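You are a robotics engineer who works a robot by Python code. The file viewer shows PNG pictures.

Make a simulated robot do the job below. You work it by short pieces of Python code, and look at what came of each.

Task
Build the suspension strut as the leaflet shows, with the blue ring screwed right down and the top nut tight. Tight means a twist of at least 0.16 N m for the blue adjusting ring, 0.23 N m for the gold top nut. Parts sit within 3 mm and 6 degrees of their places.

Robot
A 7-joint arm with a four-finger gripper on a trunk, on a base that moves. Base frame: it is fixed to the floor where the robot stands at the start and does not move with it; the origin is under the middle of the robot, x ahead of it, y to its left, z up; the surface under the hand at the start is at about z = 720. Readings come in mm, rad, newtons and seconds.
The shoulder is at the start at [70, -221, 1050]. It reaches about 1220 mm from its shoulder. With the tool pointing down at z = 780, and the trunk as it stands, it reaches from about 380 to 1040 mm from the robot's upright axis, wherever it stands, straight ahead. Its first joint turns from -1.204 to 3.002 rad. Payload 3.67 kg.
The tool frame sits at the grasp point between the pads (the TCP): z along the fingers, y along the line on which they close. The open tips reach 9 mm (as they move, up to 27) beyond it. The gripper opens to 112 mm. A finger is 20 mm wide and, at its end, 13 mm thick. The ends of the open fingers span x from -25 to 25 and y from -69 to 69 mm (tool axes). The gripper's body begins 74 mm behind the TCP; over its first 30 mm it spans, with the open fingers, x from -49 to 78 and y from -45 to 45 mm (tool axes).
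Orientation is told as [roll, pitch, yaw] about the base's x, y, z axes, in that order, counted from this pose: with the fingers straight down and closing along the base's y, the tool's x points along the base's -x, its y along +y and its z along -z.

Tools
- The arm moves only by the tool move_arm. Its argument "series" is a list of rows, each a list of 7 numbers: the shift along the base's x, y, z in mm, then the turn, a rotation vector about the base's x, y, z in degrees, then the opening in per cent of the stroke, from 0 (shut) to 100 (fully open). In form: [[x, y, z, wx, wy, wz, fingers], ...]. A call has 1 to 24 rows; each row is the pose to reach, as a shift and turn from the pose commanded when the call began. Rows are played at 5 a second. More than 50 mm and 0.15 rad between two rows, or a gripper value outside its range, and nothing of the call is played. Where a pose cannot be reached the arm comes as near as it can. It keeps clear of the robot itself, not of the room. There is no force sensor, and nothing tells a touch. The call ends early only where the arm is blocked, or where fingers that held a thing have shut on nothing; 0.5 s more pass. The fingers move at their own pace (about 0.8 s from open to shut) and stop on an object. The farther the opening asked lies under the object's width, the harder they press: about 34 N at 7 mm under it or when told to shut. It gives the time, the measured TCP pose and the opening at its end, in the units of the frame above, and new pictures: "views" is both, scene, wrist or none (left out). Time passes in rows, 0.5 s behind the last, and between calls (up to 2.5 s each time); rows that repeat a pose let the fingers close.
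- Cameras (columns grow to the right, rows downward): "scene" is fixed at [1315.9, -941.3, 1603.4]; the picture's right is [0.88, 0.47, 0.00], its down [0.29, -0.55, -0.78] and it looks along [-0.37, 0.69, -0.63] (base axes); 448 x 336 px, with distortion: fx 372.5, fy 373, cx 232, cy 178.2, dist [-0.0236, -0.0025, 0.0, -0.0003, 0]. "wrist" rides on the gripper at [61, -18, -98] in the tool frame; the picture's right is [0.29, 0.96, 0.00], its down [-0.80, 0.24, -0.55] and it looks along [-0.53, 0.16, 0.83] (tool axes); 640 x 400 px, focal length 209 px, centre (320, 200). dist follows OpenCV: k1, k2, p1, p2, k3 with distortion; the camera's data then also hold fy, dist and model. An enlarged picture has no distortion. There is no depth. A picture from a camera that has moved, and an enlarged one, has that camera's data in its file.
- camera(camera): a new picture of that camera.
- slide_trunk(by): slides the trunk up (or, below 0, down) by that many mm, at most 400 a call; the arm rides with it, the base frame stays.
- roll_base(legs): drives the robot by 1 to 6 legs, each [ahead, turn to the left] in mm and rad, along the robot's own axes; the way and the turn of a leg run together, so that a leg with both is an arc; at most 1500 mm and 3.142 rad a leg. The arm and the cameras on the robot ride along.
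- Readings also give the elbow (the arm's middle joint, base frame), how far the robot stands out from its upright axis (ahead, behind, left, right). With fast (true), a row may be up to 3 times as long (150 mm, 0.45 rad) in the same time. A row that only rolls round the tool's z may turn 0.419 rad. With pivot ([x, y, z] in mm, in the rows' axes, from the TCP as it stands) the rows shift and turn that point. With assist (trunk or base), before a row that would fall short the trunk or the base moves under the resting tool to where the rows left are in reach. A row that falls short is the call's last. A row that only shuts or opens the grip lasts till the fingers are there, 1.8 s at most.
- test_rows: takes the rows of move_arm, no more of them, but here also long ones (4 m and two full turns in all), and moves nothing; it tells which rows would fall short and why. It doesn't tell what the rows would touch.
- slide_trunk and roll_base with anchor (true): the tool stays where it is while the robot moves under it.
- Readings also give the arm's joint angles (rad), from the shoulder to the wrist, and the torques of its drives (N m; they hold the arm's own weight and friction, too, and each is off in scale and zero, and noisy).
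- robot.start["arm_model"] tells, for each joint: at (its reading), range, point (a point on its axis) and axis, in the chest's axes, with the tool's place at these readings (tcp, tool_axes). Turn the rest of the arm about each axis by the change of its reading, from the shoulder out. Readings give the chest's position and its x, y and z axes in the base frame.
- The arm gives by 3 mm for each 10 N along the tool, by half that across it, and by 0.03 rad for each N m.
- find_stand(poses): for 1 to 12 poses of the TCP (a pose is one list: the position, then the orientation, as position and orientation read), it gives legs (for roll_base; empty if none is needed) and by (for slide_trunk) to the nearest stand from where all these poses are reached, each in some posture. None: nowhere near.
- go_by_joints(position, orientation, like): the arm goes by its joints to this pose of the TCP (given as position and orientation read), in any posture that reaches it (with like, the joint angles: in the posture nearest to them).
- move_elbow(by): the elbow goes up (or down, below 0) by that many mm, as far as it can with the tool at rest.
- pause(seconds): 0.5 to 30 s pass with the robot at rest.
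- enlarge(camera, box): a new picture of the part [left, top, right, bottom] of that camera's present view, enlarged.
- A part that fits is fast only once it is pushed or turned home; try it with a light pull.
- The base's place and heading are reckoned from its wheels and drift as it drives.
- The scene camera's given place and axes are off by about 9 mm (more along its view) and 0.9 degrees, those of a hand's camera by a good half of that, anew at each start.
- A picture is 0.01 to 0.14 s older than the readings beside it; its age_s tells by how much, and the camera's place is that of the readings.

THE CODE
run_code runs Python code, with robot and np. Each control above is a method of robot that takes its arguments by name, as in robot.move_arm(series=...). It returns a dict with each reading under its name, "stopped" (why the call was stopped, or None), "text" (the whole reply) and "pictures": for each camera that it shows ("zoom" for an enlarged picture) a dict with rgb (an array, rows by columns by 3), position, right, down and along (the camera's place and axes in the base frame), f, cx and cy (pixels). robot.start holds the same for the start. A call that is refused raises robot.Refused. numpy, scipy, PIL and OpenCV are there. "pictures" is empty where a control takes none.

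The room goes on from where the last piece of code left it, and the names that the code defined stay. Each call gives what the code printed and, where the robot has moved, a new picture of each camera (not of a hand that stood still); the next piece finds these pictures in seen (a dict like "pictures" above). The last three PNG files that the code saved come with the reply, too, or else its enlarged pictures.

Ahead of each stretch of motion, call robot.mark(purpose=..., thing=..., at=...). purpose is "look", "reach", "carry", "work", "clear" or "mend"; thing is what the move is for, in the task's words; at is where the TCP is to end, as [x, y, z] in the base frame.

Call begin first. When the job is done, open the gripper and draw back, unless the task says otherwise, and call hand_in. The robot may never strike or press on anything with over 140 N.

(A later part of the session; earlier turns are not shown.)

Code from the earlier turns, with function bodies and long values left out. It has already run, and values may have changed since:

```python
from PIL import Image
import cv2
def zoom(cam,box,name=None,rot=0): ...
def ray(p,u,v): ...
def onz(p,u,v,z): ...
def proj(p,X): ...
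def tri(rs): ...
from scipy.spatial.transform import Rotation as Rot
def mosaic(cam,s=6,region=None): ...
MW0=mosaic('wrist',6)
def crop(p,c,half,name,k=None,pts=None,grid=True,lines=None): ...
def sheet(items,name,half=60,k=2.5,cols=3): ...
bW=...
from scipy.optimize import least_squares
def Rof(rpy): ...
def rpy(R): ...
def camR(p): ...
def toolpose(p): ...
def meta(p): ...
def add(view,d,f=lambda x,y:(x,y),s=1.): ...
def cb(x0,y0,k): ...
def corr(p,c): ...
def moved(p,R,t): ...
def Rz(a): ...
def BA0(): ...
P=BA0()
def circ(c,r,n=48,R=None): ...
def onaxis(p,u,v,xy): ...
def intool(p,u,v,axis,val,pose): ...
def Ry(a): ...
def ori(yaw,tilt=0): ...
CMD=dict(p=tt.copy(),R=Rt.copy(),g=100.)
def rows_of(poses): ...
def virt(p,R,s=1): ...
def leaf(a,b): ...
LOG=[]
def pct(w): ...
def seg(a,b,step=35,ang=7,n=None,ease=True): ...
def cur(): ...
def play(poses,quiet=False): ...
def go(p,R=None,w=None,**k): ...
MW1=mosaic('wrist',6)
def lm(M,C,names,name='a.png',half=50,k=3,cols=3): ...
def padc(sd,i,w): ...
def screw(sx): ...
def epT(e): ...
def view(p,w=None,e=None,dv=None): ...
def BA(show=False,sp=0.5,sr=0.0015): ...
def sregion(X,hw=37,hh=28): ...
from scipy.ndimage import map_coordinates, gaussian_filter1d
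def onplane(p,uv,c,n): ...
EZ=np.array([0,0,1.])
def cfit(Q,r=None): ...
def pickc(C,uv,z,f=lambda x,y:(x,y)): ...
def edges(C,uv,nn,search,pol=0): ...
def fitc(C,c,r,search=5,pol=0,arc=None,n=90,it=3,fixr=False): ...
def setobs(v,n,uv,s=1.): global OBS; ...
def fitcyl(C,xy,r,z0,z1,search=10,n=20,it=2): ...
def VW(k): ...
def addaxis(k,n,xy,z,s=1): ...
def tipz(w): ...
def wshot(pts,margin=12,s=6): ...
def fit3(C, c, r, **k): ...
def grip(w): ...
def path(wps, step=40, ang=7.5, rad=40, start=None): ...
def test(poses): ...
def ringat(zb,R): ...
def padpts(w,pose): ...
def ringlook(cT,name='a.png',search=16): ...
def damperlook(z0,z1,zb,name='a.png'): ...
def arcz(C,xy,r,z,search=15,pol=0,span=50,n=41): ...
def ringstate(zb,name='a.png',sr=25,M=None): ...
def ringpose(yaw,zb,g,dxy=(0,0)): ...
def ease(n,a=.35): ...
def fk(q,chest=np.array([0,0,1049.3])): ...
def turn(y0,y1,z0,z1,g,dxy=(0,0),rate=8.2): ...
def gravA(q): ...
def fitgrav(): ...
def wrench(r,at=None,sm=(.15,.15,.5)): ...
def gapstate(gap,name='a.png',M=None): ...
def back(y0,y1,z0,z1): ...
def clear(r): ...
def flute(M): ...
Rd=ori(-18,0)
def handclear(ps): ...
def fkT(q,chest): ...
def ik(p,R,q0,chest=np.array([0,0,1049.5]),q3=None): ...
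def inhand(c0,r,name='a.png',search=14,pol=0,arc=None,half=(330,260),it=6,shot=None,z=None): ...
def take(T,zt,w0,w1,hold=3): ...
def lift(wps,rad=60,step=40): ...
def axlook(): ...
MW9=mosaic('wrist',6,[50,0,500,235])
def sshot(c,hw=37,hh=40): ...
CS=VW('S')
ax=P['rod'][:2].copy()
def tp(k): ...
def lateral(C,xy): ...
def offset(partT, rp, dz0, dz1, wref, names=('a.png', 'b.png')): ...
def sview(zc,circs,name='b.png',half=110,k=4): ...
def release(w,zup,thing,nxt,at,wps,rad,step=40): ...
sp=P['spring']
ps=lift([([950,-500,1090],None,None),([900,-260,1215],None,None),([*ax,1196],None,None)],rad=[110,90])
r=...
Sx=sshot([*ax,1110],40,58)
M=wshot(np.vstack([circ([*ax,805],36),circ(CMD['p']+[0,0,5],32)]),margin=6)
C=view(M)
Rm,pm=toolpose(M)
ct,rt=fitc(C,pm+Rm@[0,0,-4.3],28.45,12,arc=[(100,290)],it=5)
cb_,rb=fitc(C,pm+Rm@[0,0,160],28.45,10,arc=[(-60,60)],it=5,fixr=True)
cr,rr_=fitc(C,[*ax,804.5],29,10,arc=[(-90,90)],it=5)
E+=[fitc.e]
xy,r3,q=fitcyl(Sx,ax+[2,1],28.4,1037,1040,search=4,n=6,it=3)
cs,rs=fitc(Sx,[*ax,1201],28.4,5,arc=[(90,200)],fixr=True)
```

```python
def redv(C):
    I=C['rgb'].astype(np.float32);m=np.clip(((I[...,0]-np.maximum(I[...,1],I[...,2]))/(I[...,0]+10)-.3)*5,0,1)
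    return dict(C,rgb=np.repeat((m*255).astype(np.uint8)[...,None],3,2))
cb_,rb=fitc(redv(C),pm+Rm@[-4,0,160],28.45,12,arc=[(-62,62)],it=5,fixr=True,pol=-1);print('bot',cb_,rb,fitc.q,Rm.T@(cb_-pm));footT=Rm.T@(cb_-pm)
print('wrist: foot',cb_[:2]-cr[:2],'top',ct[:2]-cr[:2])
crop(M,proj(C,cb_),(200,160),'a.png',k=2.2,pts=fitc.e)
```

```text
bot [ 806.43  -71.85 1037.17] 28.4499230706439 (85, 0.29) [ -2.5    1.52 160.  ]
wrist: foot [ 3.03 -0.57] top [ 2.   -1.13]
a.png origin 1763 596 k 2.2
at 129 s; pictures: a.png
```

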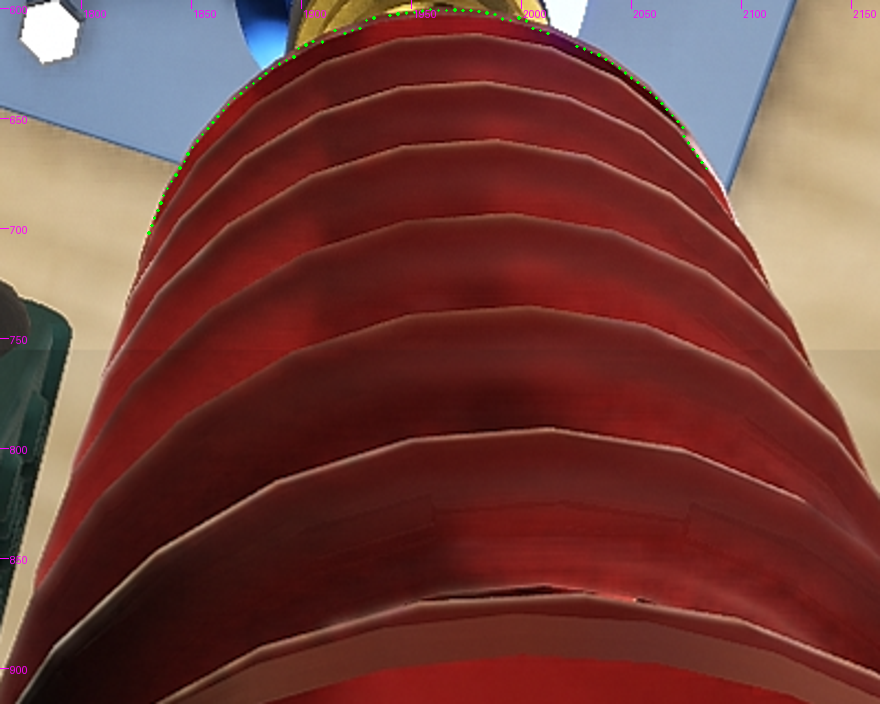

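```python
Rs=Rot.from_rotvec([-.0034,.0063,0]).as_matrix()@Rd;p=CMD['p']+[-2,1.1,0]
r=play([(np.r_[p[:2],z],Rs,CMD['g']) for z in(1189,1176,1158,1138,1119,1101,1084,1066,1046,1026,1007,992,982,978,978)]);print(wrench(r))
M=wshot(np.vstack([circ([*ax,805],36),P['b1'],P['b4'],P['b2']]),margin=8);C=view(M);Rm,pm=toolpose(M)
Sx=sshot([*ax,830],37,28);b=pm+Rm@footT
xy,r3,q=fitcyl(redv(Sx),ax,28.4,b[2]+.5,b[2]+3.5,search=4,n=6,it=3);print(b,r3,q,lateral(Sx,ax)@(xy-ax))
def bolts(C,names=('b1','b2','b4')):
    out=[]
    for n in names:
        uv=proj(C,P[n]);x0,y0=int(uv[0])-40,int(uv[1])-40;I=C['rgb'][y0:y0+80,x0:x0+80].min(2).astype(float)
        m=(I>max(150,I.max()*.8)).astype(np.uint8);nl,lab,st,cen=cv2.connectedComponentsWithStats(m);j=1+st[1:,4].argmax()
        out.append(np.r_[(onz(C,x0+cen[j,0]+.5,y0+cen[j,1]+.5,P[n][2])-P[n])[:2],st[j,4]])
    return np.array(out)
B=bolts(C);print(B,'foot-axis',b[:2]-ax-B[1:,:2].mean(0))
crop(Sx,proj(Sx,[*ax,825]),100,'b.png',k=4,pts=fitcyl.e)
```

```text
t 132.6 cmd [800.09 -68.72 978.  ] read-cmd [1.31 0.32 0.7 ] cam-cmd [ 0.55 -0.88  0.24] rot mrad read [0.5 1.  1.2] cam [-0.3  4.4  3. ] w 56.1
   q [2.754, -0.054, 0.272, 1.972, -0.077, -0.792, 0.642] tau [28.42, 2.99, 1.9, -10.21, -0.24, -0.14, -0.08] chest [158.8, 0.8, 1047.5]
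[ 0.28 -0.61 -3.44  0.09  0.02 -0.05]
[801.77 -69.53 818.21] 28.04 [0.07 0.  ] 0.21811093617377555
Traceback (most recent call last):
  File "code61", line 14, in <module>
    B=bolts(C);print(B,'foot-axis',b[:2]-ax-B[1:,:2].mean(0))
  File "code61", line 11, in bolts
    m=(I>max(150,I.max()*.8)).astype(np.uint8);nl,lab,st,cen=cv2.connectedComponentsWithStats(m);j=1+st[1:,4].argmax()
                                                                                                     ~~~~~~~~~~~~~~~^^
ValueError: attempt to get argmax of an empty sequence
at 133 s; pictures: scene, wrist, 638_zoom.png, 639_zoom.png, 640_zoom.png
```

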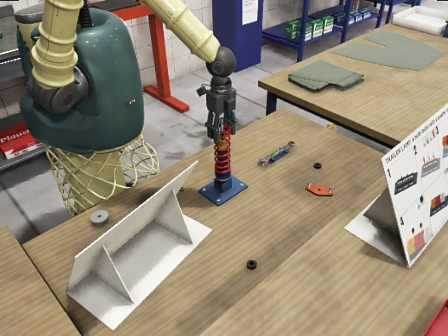

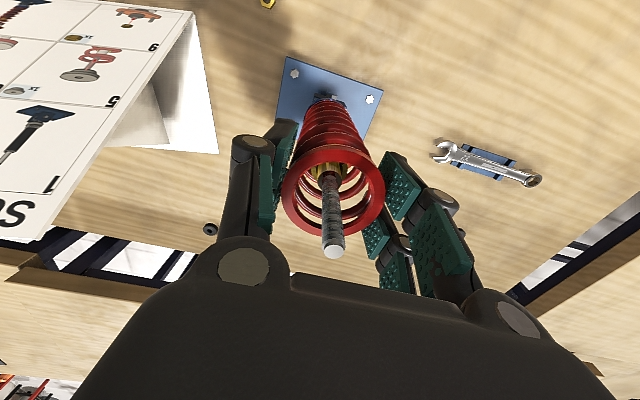

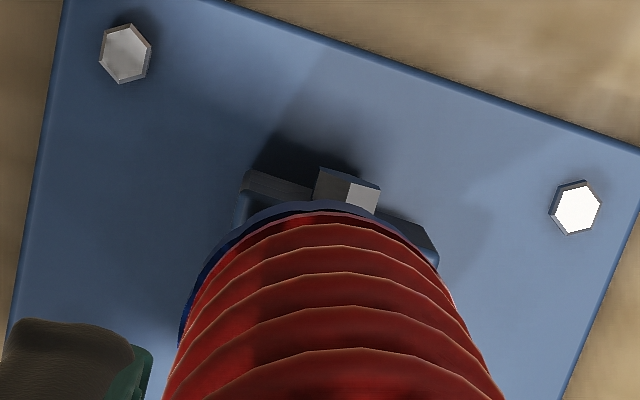

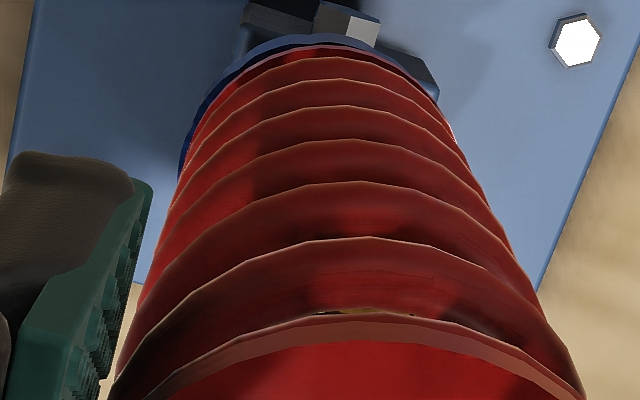

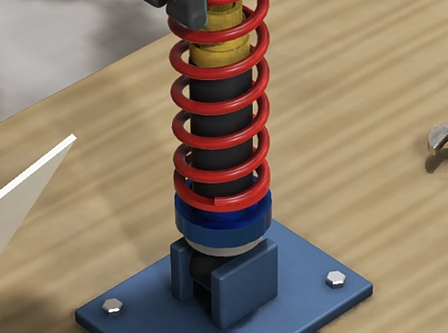

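```python
B=bolts(C,('b4',));o=b[:2]-ax-B[0,:2];print(B,'foot-axis',o)
assert np.linalg.norm(o)<2
p=CMD['p']-[o[0]*.8,o[1]*.8,0]
r=play([(np.r_[p[:2],z],Rs,CMD['g']) for z in(976,973,970,967,964.5,963)]);print(wrench(r))
Sx=sview(815,[(804.3,28.4)]);print(arcz(redv(Sx),ax,28.4,804.3,4,pol=1),arcz(Sx,ax,28.7,790.3,4))
```

```text
[[   0.59   -1.15 1424.  ]] foot-axis [-0.9   1.45]
t 134.1 cmd [800.81 -69.88 963.  ] read-cmd [ 1.69 -1.12  4.3 ] cam-cmd [ 1.14 -1.09  3.22] rot mrad read [-0.5  1.3  2.2] cam [-2.7  3.2  2.4] w 56.1
   q [2.738, -0.058, 0.267, 1.979, -0.079, -0.77, 0.641] tau [24.22, 2.02, 0.52, -7.97, -0.17, 0.04, -0.2] chest [158.5, 0.7, 1047.6]
[-0.83 -0.27  4.22 -0.02 -0.04 -0.11]
b.png origin 1226 905 k 4
(np.float64(805.4119295628625), np.float64(0.18528322601162017)) (np.float64(791.6151927797322), np.float64(0.1877105143183826))
at 134 s; pictures: scene, wrist, b.png
```

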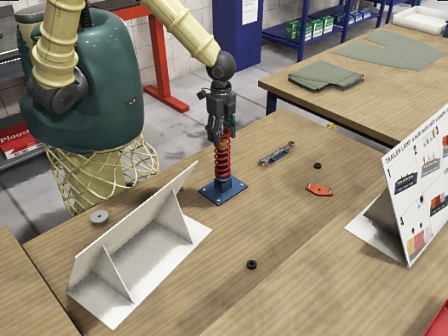

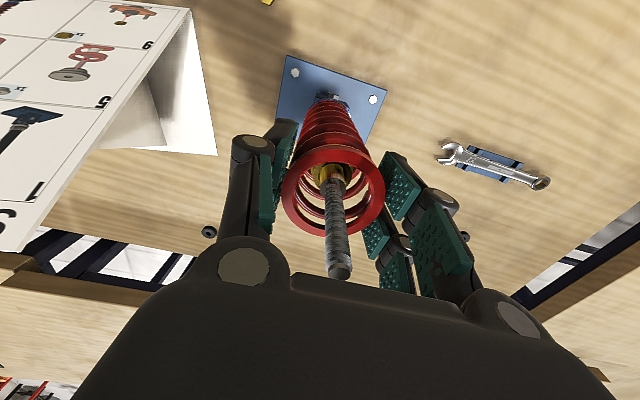

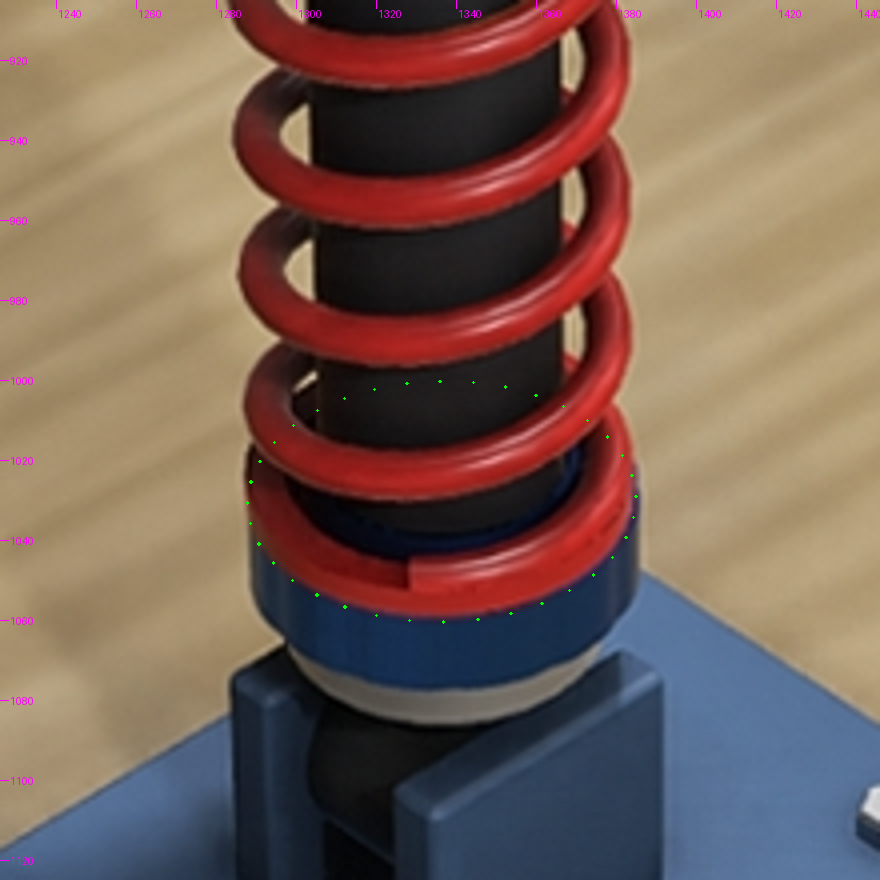

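```python
st=P['seat']
C6=VW('W6');print(arcz(C6,st[:2],28.9,736.6,8,span=40),arcz(C6,st[:2],28.9,731,10,span=40))
for dz in(130,170,210,250):
    sh=np.array([0,0,dz]);s0=(CMD['p']+sh,CMD['R'],pct(76))
    ps=path([([st[0]+60,st[1]+90,1030],Rd,None),(st+[0,0,130],Rd,None),(st+[0,0,20],Rd,None)],start=s0,rad=[100,60],step=60)
    ps+=path([(st+[0,0,150],Rd,None),([690,-170,1090],Rd,None),([*ax,1070],Rd,None),([*ax,995],Rd,None)],start=ps[-1],rad=[60,80,20],step=70)
    print(dz,len(ps),test([(p-sh,R,g) for p,R,g in ps]),ik(st+[0,0,20],Rd,np.array([2.6,.3,-.4,2.4,0,-.1,0]),np.array([159,0,1048+dz]),-.3))
```

```text
(np.float64(736.8721841407204), np.float64(1.1368683772161603e-13)) (np.float64(730.8353957305978), np.float64(2.2737367544323206e-13))
would fall short: row 4, 5, 6, 7, 8, 9, 10 (row 4: joint 4 at its end (1 is at the shoulder); short by 39.0 mm and 0.0 rad; another posture of the arm reaches the last pose; with assist the robot looks for a place from which the rows are in reach)
130 25 False (array([ 2.31,  0.57, -0.3 ,  2.49,  0.39,  0.34, -0.68]), np.float64(0.003650057854803543))
would fall short: row 4, 5, 6, 7, 8, 9, 10 (row 4: joint 4 at its end (1 is at the shoulder); short by 45.0 mm and 0.0 rad; another posture of the arm reaches the last pose; with assist the robot looks for a place from which the rows are in reach)
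170 25 False (array([ 2.14,  0.45, -0.3 ,  2.44, -0.07,  0.36, -0.16]), np.float64(0.00033708893255361125))
would fall short: row 4, 5, 6, 9, 10 (row 4: joint 4 at its end (1 is at the shoulder); short by 45.0 mm and 0.0 rad; another posture of the arm reaches the last pose; with assist the robot looks for a place from which the rows are in reach)
210 25 False (array([ 2.  ,  0.36, -0.3 ,  2.39, -0.31,  0.43,  0.16]), np.float64(0.000705234026802662))
would fall short: row 4, 5, 9 (row 4: joint 4 at its end (1 is at the shoulder); short by 62.0 mm and 0.0 rad; another posture of the arm reaches the last pose; with assist the robot looks for a place from which the rows are in reach)
250 26 False (array([ 1.88,  0.28, -0.3 ,  2.33, -0.44,  0.49,  0.35]), np.float64(0.0007236554308353021))
at 134 s; pictures: scene, wrist
```

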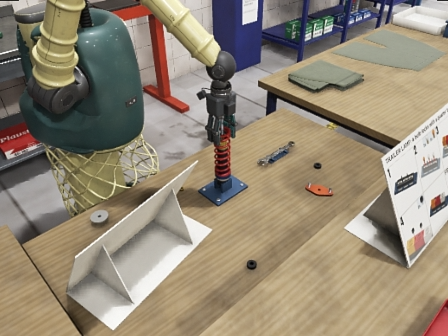

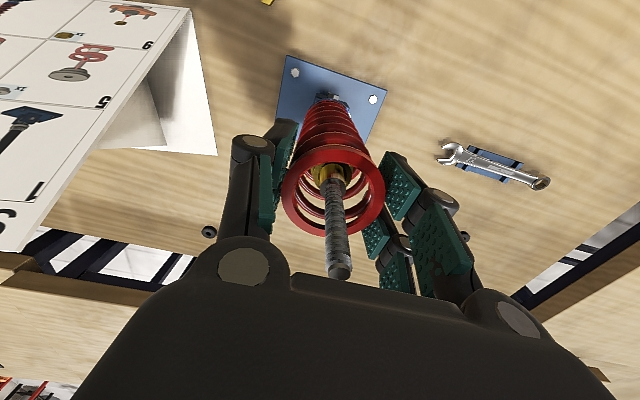

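```python
for dz in(190,220,250):
    sh=np.array([0,0,dz]);s0=(CMD['p']+sh,CMD['R'],pct(76))
    ps=path([([640,-280,960],Rd,None),(st+[25,10,75],Rd,None),(st+[0,0,42],Rd,None),(st+[0,0,20],Rd,None)],start=s0,rad=[120,30,5],step=60)
    print(min(h[1] for h in handclear(ps)),min(h[0] for h in handclear(ps)))
    ps+=path([(st+[5,0,55],Rd,None),([635,-280,940],Rd,None),([735,-140,1090],Rd,None),([*ax,1070],Rd,None),([*ax,995],Rd,None)],start=ps[-1],rad=[20,100,60,20],step=80)
    print(dz,len(ps),test([(p-sh,R,g) for p,R,g in ps]),min(np.linalg.norm(p-[229,-221,1048+dz-221]) for p,R,g in ps))
```

```text
102 52
190 24 True 398.17036625171113
103 68
220 24 True 410.02600217721994
104 84
250 24 True 423.6779488737234
at 134 s; pictures: scene, wrist
```

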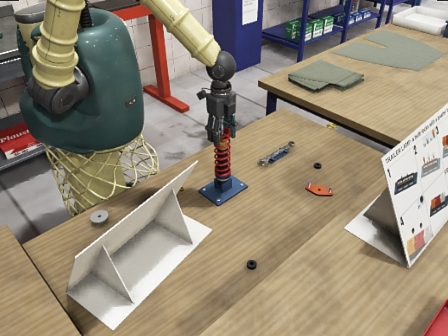

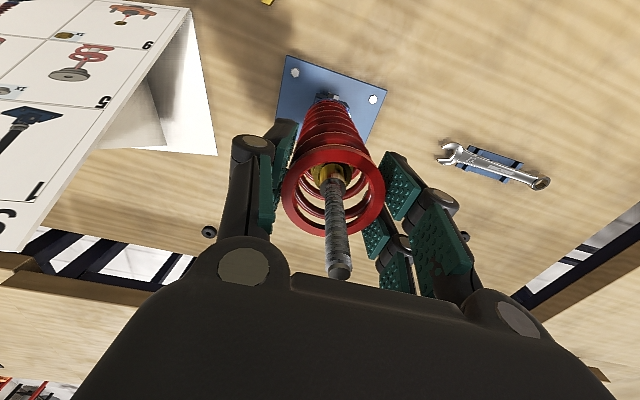

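```python
robot.mark(purpose='clear',thing='red spring',at=(CMD['p']+[0,0,210]).tolist())
r=play([(CMD['p']+[0,0,1.5],CMD['R'],pct(78))])
assert r['grip_width']>72
z0=r['chest position'][2]
r=robot.slide_trunk(by=210);print(r['text']);assert not r['stopped']
CMD['p']=CMD['p']+[0,0,210]
assert np.linalg.norm(CMD['p']-r['position'])<5
robot.mark(purpose='reach',thing='grey spring seat',at=(st+[0,0,20]).tolist())
ps=path([([640,-280,960],Rd,None),(st+[25,10,75],Rd,None),(st+[-1,1,42],Rd,None)],rad=[120,30])
if test(ps): r=play(ps+[ps[-1]]);print(clear(r),r['elbow'])
sT,M=inhand(st,28.9,search=24,arc=[(70,290)])
```

```text
t 134.8 cmd [800.81 -69.88 964.5 ] read-cmd [ 1.29 -2.02  1.  ] cam-cmd [ 1.22 -2.1  -0.44] rot mrad read [-2.4  1.9  2.2] cam [-1.5  2.5  3.5] w 78.2
   q [2.737, -0.059, 0.267, 1.981, -0.08, -0.766, 0.641] tau [26.49, 3.01, 1.33, -7.65, -0.07, -0.12, 0.02] chest [158.5, 0.9, 1047.4]
t: 138.0
position: [802.5, -71.0, 1173.4]
orientation: [-0.006, 0.006, -0.312]
grip_width: 78.2
joint angles: [2.733, -0.051, 0.271, 1.979, -0.093, -0.766, 0.653]
joint torques: [27.21, 2.24, 2.22, -9.01, -0.21, -0.24, -0.21]
elbow: [466.0, -185.5, 1717.9]
trunk travel left (down, up): [-707.0, 133.0]
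robot x, y, heading: [156.2, 2.9, -0.001]
stands out: [712.0, 280.0, 300.0, 300.0]
chest position: [158.1, 0.4, 1258.4]
chest axes: [[1.0, 0.0023, -0.0001], [-0.0023, 1.0, 0.0003], [0.0001, -0.0003, 1.0]]
t 141.8 cmd [ 513.86 -396.27  778.58] read-cmd [0.04 0.87 0.82] cam-cmd [-0.47 -1.14 -1.04] rot mrad read [ 1.  -0.3  4.2] cam [2.  0.9 3.7] w 78.2
   q [2.039, 0.295, -0.342, 2.421, -0.436, 0.433, 0.298] tau [27.47, -7.11, -1.59, 3.71, -0.18, -0.01, -0.01] chest [158.1, 0.5, 1258.8]
arm axis to rod 415, to leaflet 267 [687.7, -384.3, 1451.9]
on plane [ 516.24 -401.21  736.58] r 28.90 (90, 0.25) tool [-3.94 -2.82 40.95] | by size [ 516.24 -401.21  736.58] tool [-3.94 -2.82 40.95]
a.png origin 1618 745 k 1.3636363636363635
at 142 s; pictures: scene, wrist, a.png
```

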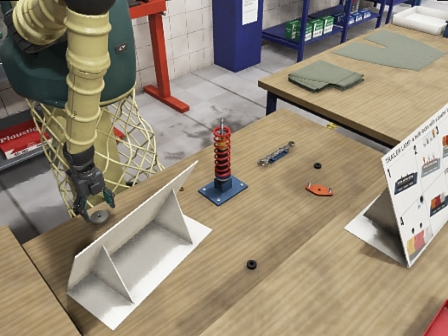

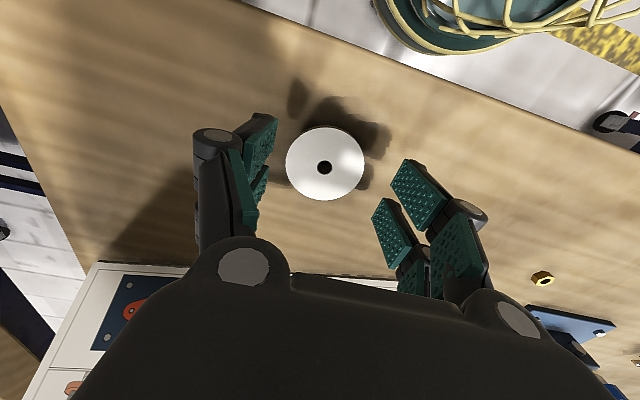

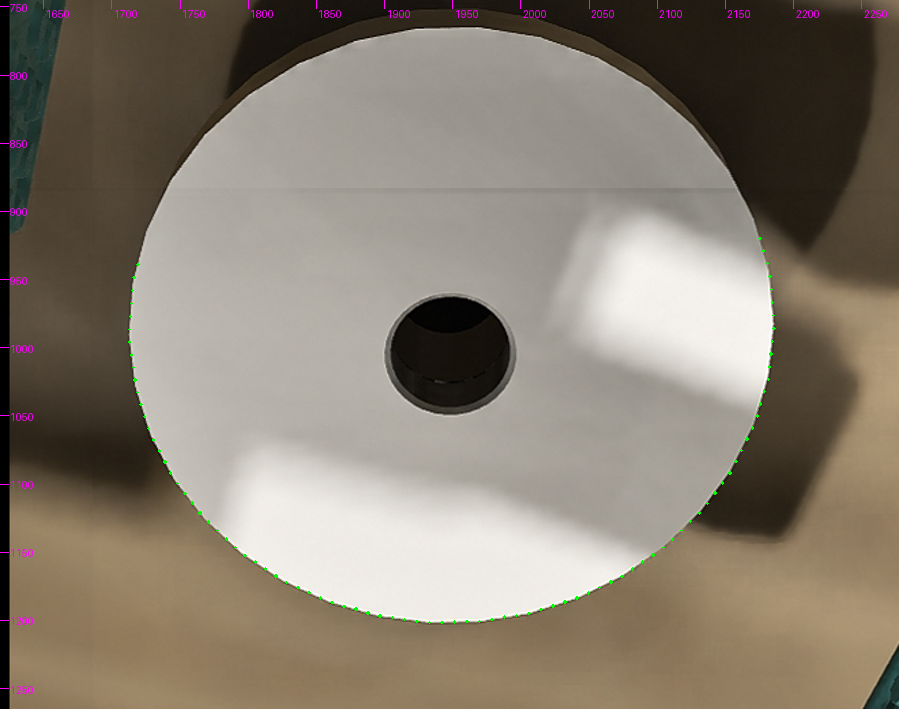

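```python
r=take(sT,19.8,70,44,hold=4)
pm,Rm=LOG[-1]['cam']
sT,M=inhand(np.r_[pm[:2],736.6],28.9,search=16,arc=[(100,280)])
hT,_=inhand(pm+Rm@sT,5.4,search=6,shot=M,name=None,pol=1)
```

```text
t 144.0 cmd [ 516.73 -400.17  757.43] read-cmd [2.07 0.47 1.07] cam-cmd [2.48 0.5  1.23] rot mrad read [2.8 2.2 2.2] cam [2.6 3.8 3.3] w 55.9
   q [1.995, 0.305, -0.326, 2.381, -0.431, 0.433, 0.3] tau [28.14, -6.69, -1.55, 3.73, -0.35, 0.03, -0.14] chest [158.2, 0.3, 1258.8]
on plane [ 518.69 -398.9   736.6 ] r 29.32 (88, 0.19) tool [ 0.64  0.54 22.06] | by size [ 517.8  -399.    738.37] tool [ 1.46  0.18 20.29]
a.png origin 1663 790 k 1.3636363636363635
on plane [ 517.89 -399.1   738.37] r 5.84 (88, 0.5) tool [ 1.35  0.11 20.29] | by size [ 513.34 -399.58  747.48] tool [ 5.57 -1.73 11.2 ]
at 144 s; pictures: scene, wrist, a.png
```

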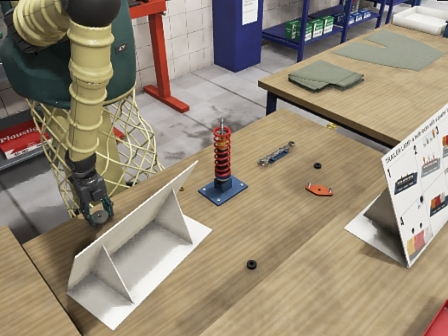

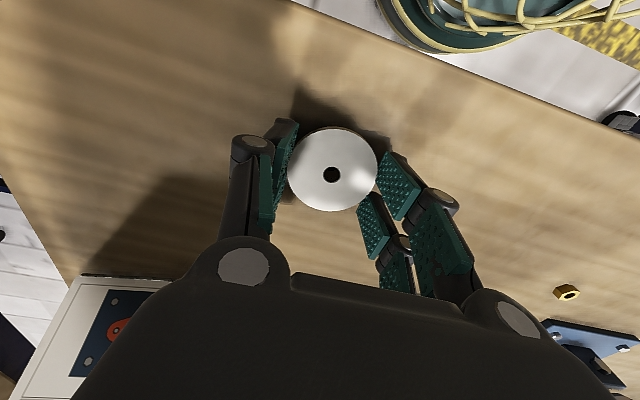

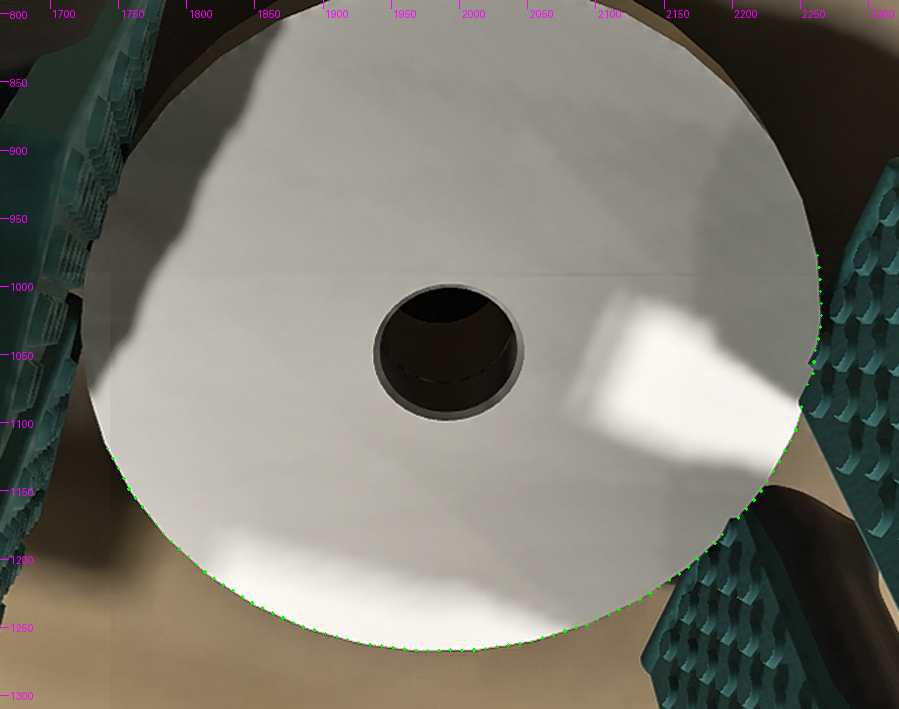

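```python
robot.mark(purpose='carry',thing='grey spring seat',at=[*ax.tolist(),995.])
seatB=np.array([1.4,.2,36.5]);dd=np.array([1.2,-1.1,.3])
pt=np.r_[ax,1028]-Rd@seatB-dd
ps=lift([(st+[8,0,60],None,None),([635,-280,940],None,None),([735,-140,1100],None,None),(pt+[0,0,20],None,None),(pt,None,None)],rad=[15,100,60,10])
print(min(h[1] for h in handclear(ps)),min(np.hypot(max(0,np.linalg.norm(p[:2]-ax)-35),max(0,p[2]-36.5-1020)) for p,R,g in ps))
if test(ps): r=play(ps+[ps[-1]]);print(clear(r))
C9=VW('W9');G9=cv2.cvtColor(MW9['rgb'],cv2.COLOR_RGB2GRAY)
LTL=P['leafTL'];LBL=onz(VW('W0'),*bW(162,760),721);LTR=onz(CS,*cb(280,920,.9)(148,563),LTL[2]);nL=np.cross(LTR-LTL,LBL-LTL);nL/=np.linalg.norm(nL)
LS=np.array([leaf(a,b) for a in np.linspace(0,1,21) for b in np.linspace(0,1,15)])
mk=np.zeros(G9.shape,np.uint8);cv2.fillPoly(mk,[proj(C9,[leaf(.04,.04),leaf(.4,.04),leaf(.4,.92),leaf(.04,.92)]).astype(np.int32)],255);mk[:,:380]=0;mk[:50]=0
fe=cv2.goodFeaturesToTrack(cv2.GaussianBlur(G9,(0,0),1.5),40,.05,45,mask=mk,blockSize=15)[:,0]
FE=[(X,nL) for X in onplane(C9,fe+.5,LTL,nL)]+[(P[n].copy(),EZ) for n in('b1','b2','b3','b4','nut','bush1','bush2','sp1','sp2')]*2
mk[:]=0;mk[700:990,2440:2980]=255
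fe=cv2.goodFeaturesToTrack(cv2.GaussianBlur(G9,(0,0),1.5),12,.05,35,mask=mk,blockSize=15)[:,0];FE+=[(X,EZ) for X in onplane(C9,fe+.5,[0,0,738],EZ)]
def pnp(M,h=30,sr=24):
    C=view(M);G=cv2.cvtColor(M['rgb'],cv2.COLOR_RGB2GRAY);Xs=[];U=[]
    def gm(I):
        I=cv2.GaussianBlur(I.astype(np.float32),(0,0),1.2);return np.sqrt(np.hypot(cv2.Sobel(I,cv2.CV_32F,1,0),cv2.Sobel(I,cv2.CV_32F,0,1)))
    for X,n in FE:
        uv=proj(C,X);x0,y0=int(uv[0]),int(uv[1])
        if min(x0,y0)<h+sr or x0>3840-h-sr or y0>2400-h-sr: continue
        gx,gy=np.meshgrid(np.arange(x0-h,x0+h)+.5,np.arange(y0-h,y0+h)+.5)
        q=proj(C9,onplane(C,np.stack([gx.ravel(),gy.ravel()],1),X,n))-.5
        T=map_coordinates(G9,[q[:,1],q[:,0]],order=1,output=np.float32).reshape(2*h,2*h)
        I=G[y0-h-sr:y0+h+sr,x0-h-sr:x0+h+sr]
        if (I==0).mean()>.1: continue
        S=cv2.matchTemplate(gm(I),gm(T),cv2.TM_CCOEFF_NORMED);j,i=np.unravel_index(S.argmax(),S.shape)
        if S.max()<.7 or min(i,j)<1 or max(i,j)>2*sr-1: continue
        sub=lambda a,b,c:.5*(a-c)/(a-2*b+c)
        Xs.append(X);U.append(uv+[i-sr+sub(*S[j,i-1:i+2]),j-sr+sub(*S[j-1:j+2,i])])
    Xs=np.array(Xs);U=np.array(U);m=meta(M)
    s=least_squares(lambda d:np.r_[(proj(view(m,dv=d),Xs)-U).ravel(),d[:3]/3,d[3:]/.006],np.zeros(6),loss='soft_l1',f_scale=.5,x_scale=[1,1,1,.003,.003,.003])
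    R,t=toolpose(M);R=Rot.from_rotvec(s.x[3:]).as_matrix()@R;t=t+s.x[:3]
    print('pnp n',len(Xs),'res %.2f'%np.median(abs(s.fun)),'tool-cmd',t-CMD['p'],'rot',1e3*Rot.from_matrix(R@CMD['R'].T).as_rotvec())
    return view(M,dv=s.x),R,t
def strutshot():
    M=mosaic('wrist',6,[50,0,520,235]);return (M,)+pnp(M)
M,C,Rm,pm=strutshot()
c,r_=fitc(C,pm+Rm@[1.4,.2,20.5],5.9,5);print('hole',Rm.T@(c-pm),r_,fitc.q)
b=c+Rm@[0,0,16];print('bottom - rod',b-P['rod'],'scene lat pred',lateral(CS,ax)@(b[:2]-ax))
c2,r2=fitc(C,[*ax,969.5],28.5,10,arc=[(-40,40)],fixr=True);print('spring top',c2-P['rod'],fitc.q)
Sx=sshot(b,37,28);xy,r3,q=fitcyl(Sx,ax,19.7,b[2]+3,b[2]+5,search=5,n=6,it=3);print('scene',lateral(Sx,ax)@(xy-ax),r3,q)
crop(Sx,proj(Sx,b-[0,0,15]),110,'b.png',k=4,pts=proj(Sx,np.vstack([circ(c,28.9),circ(c-[0,0,6],28.9)])))
```

```text
100 7.7000000000000455
t 148.5 cmd [ 802.16  -69.35 1064.2 ] read-cmd [1.04 2.15 0.2 ] cam-cmd [ 0.51 -0.37 -2.27] rot mrad read [2.2 0.3 2.2] cam [0.4 4.2 1.1] w 55.9
   q [2.574, -0.101, 0.244, 2.018, -0.086, -0.553, 0.646] tau [29.71, 3.08, 2.03, -6.6, -0.25, -0.2, -0.05] chest [158.2, 0.6, 1258.8]
arm axis to rod 266, to leaflet 354
pnp n 57 res 0.17 tool-cmd [ 0.57  0.29 -0.6 ] rot [3.51 2.83 2.66]
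hole [ 1.29  0.05 20.5 ] 5.97767292749957 (72, 0.04)
bottom - rod [-0.68  1.34  7.08] scene lat pred -0.08530883672575156
spring top [ -0.18  -1.33 -50.52] (85, 1.04)
scene 1.399165162613782 20.58 [0.26 0.39]
b.png origin 1220 608 k 4
at 148 s; pictures: scene, wrist, b.png
```

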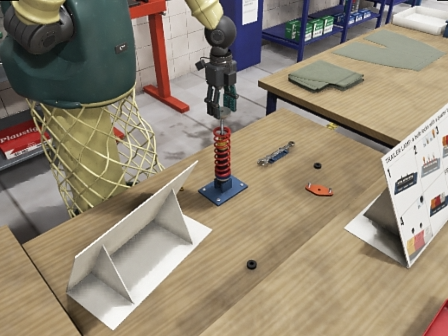

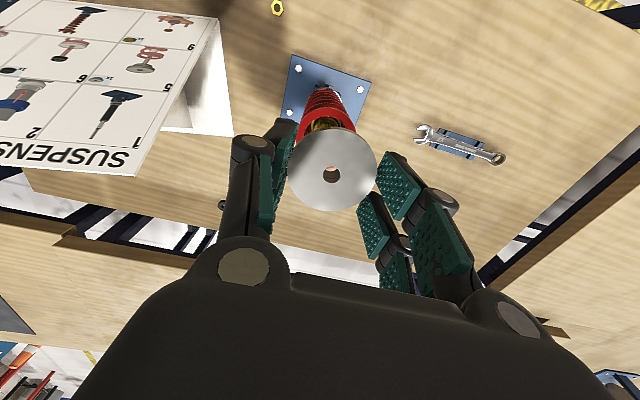

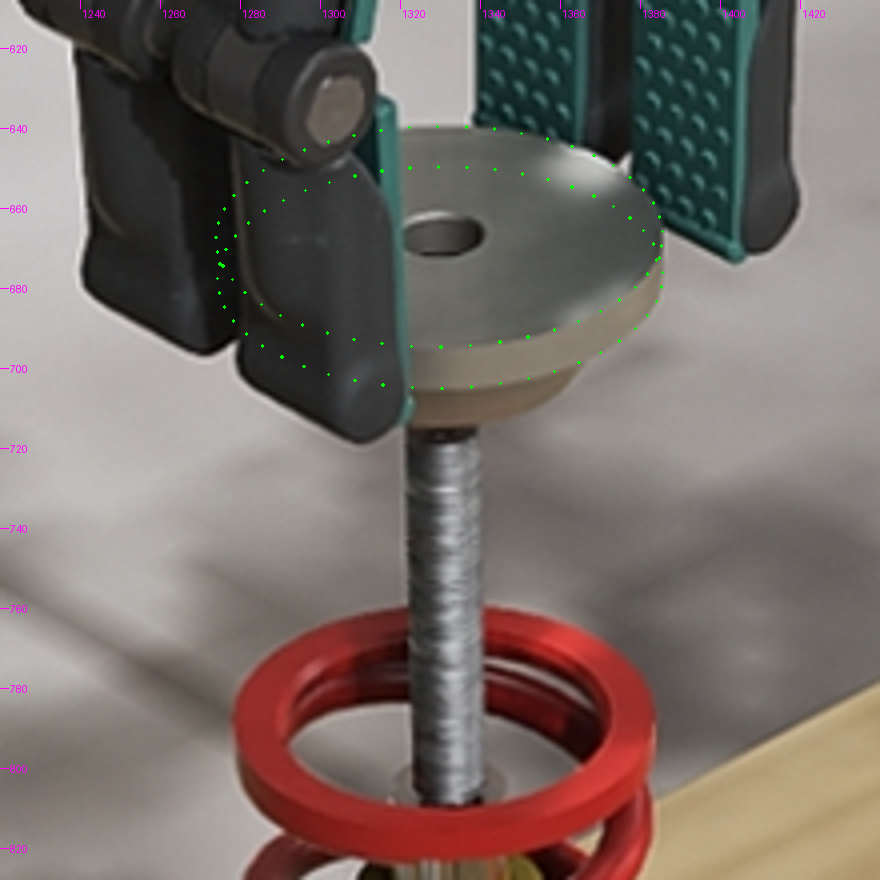

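```python
def down(dxy,dzs,R=None):
    p=CMD['p']+[dxy[0],dxy[1],0]
    r=play([(p-[0,0,z],CMD['R'] if R is None else R,CMD['g']) for z in dzs]);print('wrench',wrench(r));return r
r=down([.55,-1.35],[1,3,5,7,9,12,16,21,25])
M=wshot(circ(CMD['p']-[0,0,20],30));C=view(M);crop(M,proj(C,CMD['p']-[0,0,20]),(330,260),'a.png')
Sx=sview(995,[(1020,4)])
```

```text
t 150.5 cmd [ 802.71  -70.7  1039.2 ] read-cmd [ 2.89 -0.5   1.  ] cam-cmd [ 1.51 -2.22  0.39] rot mrad read [2.8 2.2 2.2] cam [3.3 4.8 4.6] w 55.9
   q [2.534, -0.106, 0.232, 2.018, -0.087, -0.515, 0.642] tau [31.09, 4.19, 0.84, -6.24, -0.49, -0.04, -0.22] chest [158.3, 0.7, 1258.8]
wrench [-0.19  0.98 -0.6  -0.01  0.05 -0.18]
a.png origin 1677 789 k 1.3636363636363635
b.png origin 1221 638 k 4
at 151 s; pictures: scene, wrist, a.png, b.png
```

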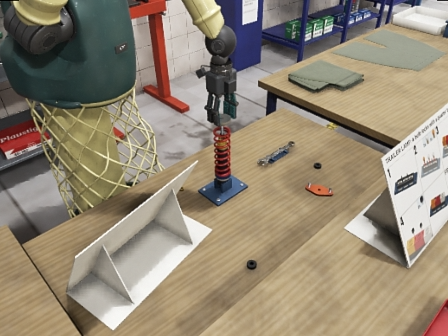

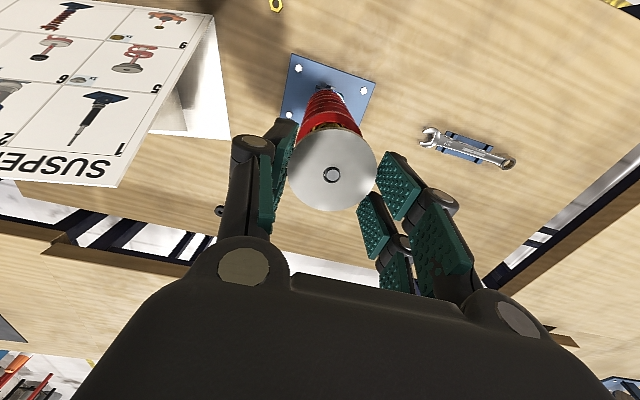

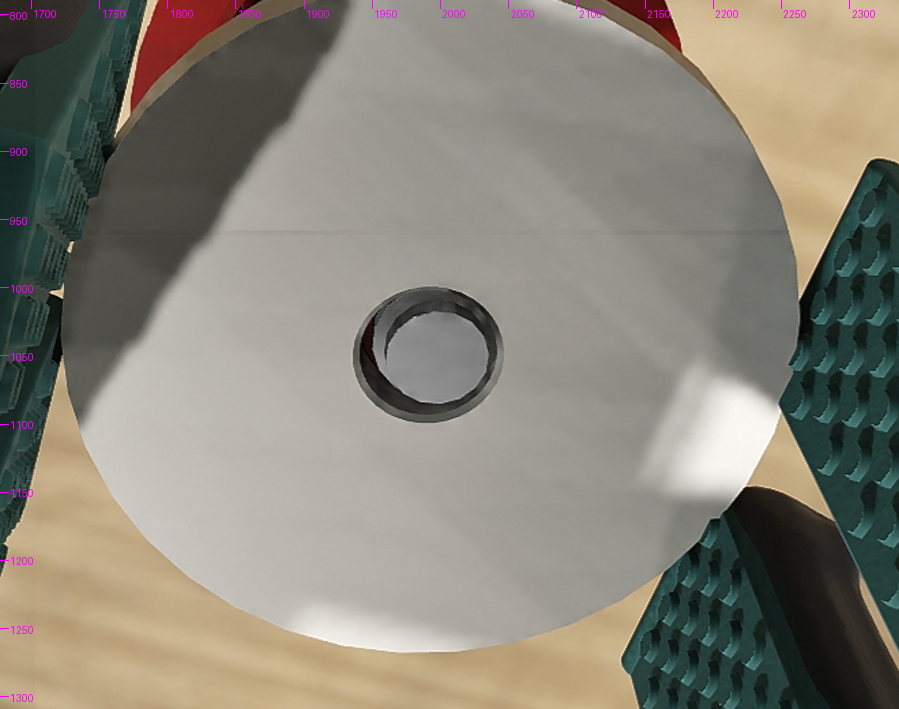

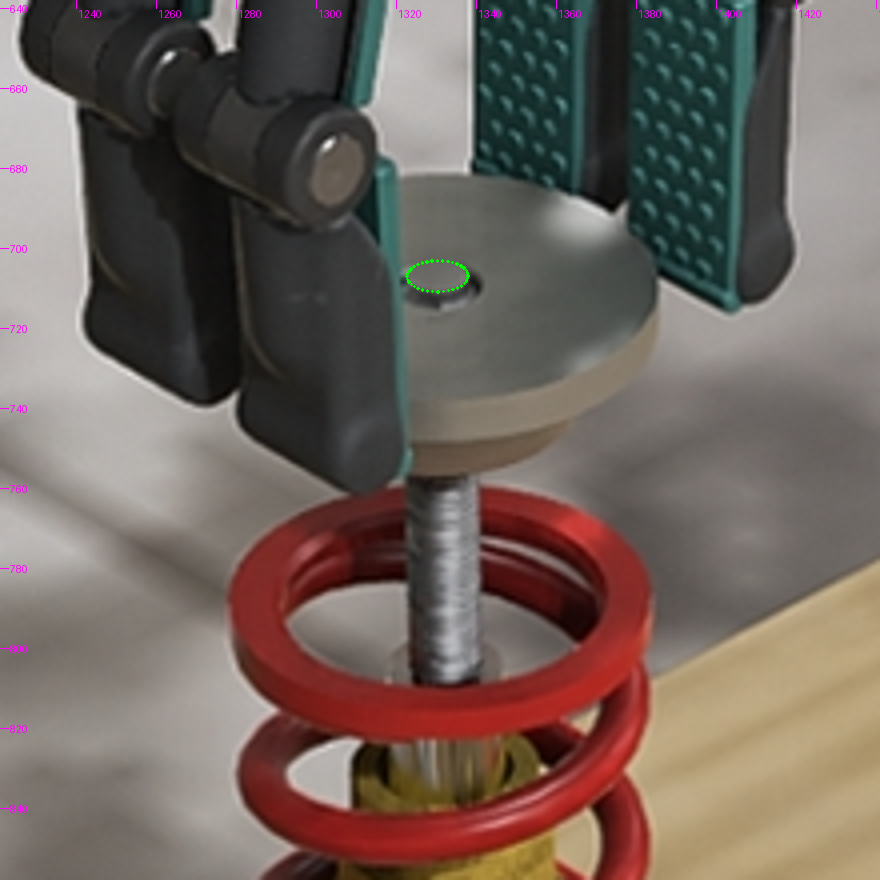

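```python
r=down([-.5,.6],[4,11,19,26,31,34,37,40,42.3,44])
Sx=sview(975,[(976,28.9),(970,28.9)]);print(fitc(Sx,[*ax,976],28.9,4,arc=[(90,190)],fixr=True),arcz(Sx,ax,28.9,970,4,span=15))
```

```text
t 152.8 cmd [802.21 -70.1  995.2 ] read-cmd [ 2.79 -0.1   4.1 ] cam-cmd [ 0.18 -0.4   3.11] rot mrad read [0.3 1.  2.2] cam [1.1 3.  2. ] w 55.9
   q [2.468, -0.127, 0.22, 2.016, -0.087, -0.445, 0.644] tau [27.66, 2.08, 1.21, -4.12, 0.11, 0.1, 0.02] chest [158.1, 0.3, 1257.7]
wrench [-0.19 -1.5   7.31 -0.01  0.02  0.1 ]
b.png origin 1221 670 k 4
(array([800.37, -67.58, 976.  ]), np.float64(28.89999636900728)) (np.float64(971.4062212373619), np.float64(0.15614769606486334))
at 153 s; pictures: scene, wrist, b.png
```

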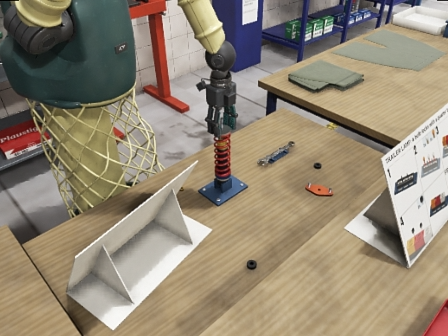

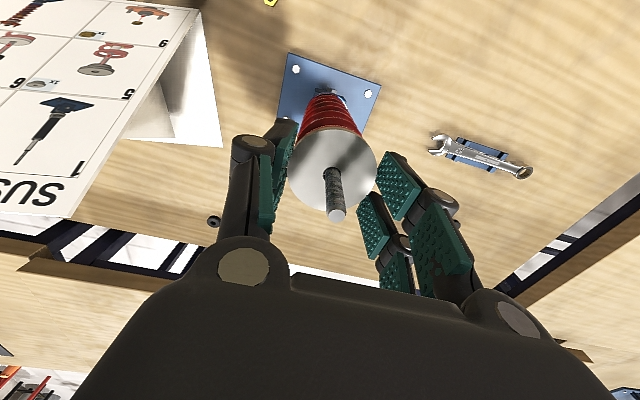

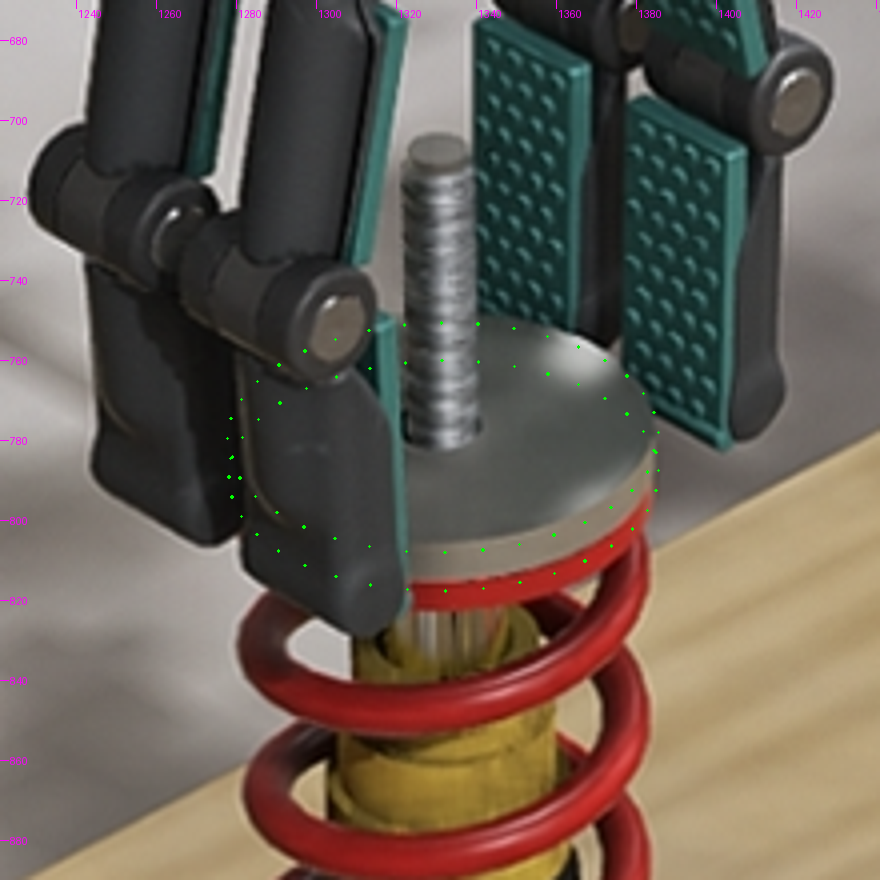

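```python
bu=P['bush2']
CMD['p']=CMD['p']+[1.2,-.5,.3]
r=release(74,1085,'grey spring seat','black rubber bush',bu+[0,0,18],[([bu[0]-30,bu[1]+50,1040],None,50),(bu+[0,0,130],None,50),(bu+[0,0,40],None,50)],[35,110,50])
uT,M=inhand(bu,6.25,search=20,pol=0)
Sx=sview(975,[(976.5,28.9),(970.5,28.9)]);print(fitc(Sx,[*ax,976.5],28.9,4,arc=[(90,270)]),arcz(Sx,ax,28.9,970,4,span=30))
def rect(Mx,Cx,a0,a1,b0,b1,k=5):
    src=proj(Cx,[leaf(a0,b0),leaf(a1,b0),leaf(a1,b1),leaf(a0,b1)]).astype(np.float32);w,h=int((a1-a0)*412*k),int((b1-b0)*303*k)
    return cv2.warpPerspective(Mx['rgb'],cv2.getPerspectiveTransform(src,np.float32([[0,0],[w,0],[w,h],[0,h]])),(w,h),flags=cv2.INTER_CUBIC)
Image.fromarray(np.hstack([rect(MW1,VW('W1'),.25,.5,.38,.68),rect(MW0,VW('W0'),.74,.99,.38,.68)])).save('c.png')
C8=VW('W8')
for n in('bush1','bush2'): print(fitc(C8,P[n]-[0,0,1],15,4,arc=[(100,260)]),fitc(C8,P[n],6.25,2),arcz(VW('W9'),P[n][:2],15,P[n][2]-10,4,pol=-1))
```

```text
min hand clearance to leaflet 76
t 157.7 cmd [1043.62 -326.87  770.61] read-cmd [ 0.58  0.07 -0.91] cam-cmd [ 0.64 -0.05 -2.62] rot mrad read [2.2 0.3 3.2] cam [2.4 3.3 4.3] w 50.7
   q [1.834, 0.208, 0.089, 1.208, -0.234, -0.637, 0.325] tau [45.6, -4.04, 3.22, -7.45, -0.33, 0.02, -0.04] chest [158.4, -0.8, 1257.7]
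arm axis to rod 316, to leaflet 183
on plane [1044.93 -326.48  730.61] r 5.76 (77, 0.69) tool [-0.65  0.57 37.38] | by size [1050.22 -325.95  718.94] tool [-5.57  2.68 49.03]
a.png origin 1654 741 k 1.3636363636363635
b.png origin 1221 670 k 4
(array([800.43, -68.01, 976.5 ]), np.float64(28.82207808528955)) (np.float64(969.2957820545292), np.float64(0.7829712978052612))
(array([1062.88,  225.47,  730.29]), np.float64(14.929534757089574)) (array([1062.93,  225.96,  731.29]), np.float64(6.410449719722812)) (np.float64(719.5720253333243), np.float64(0.4666228744440559))
(array([1043.73, -326.4 ,  729.61]), np.float64(14.95503792228833)) (array([1043.75, -326.98,  730.61]), np.float64(6.307326301402368)) (np.float64(720.7834391742354), np.float64(1.3642420526593924e-12))
at 158 s; pictures: scene, wrist, a.png, b.png, c.png
```

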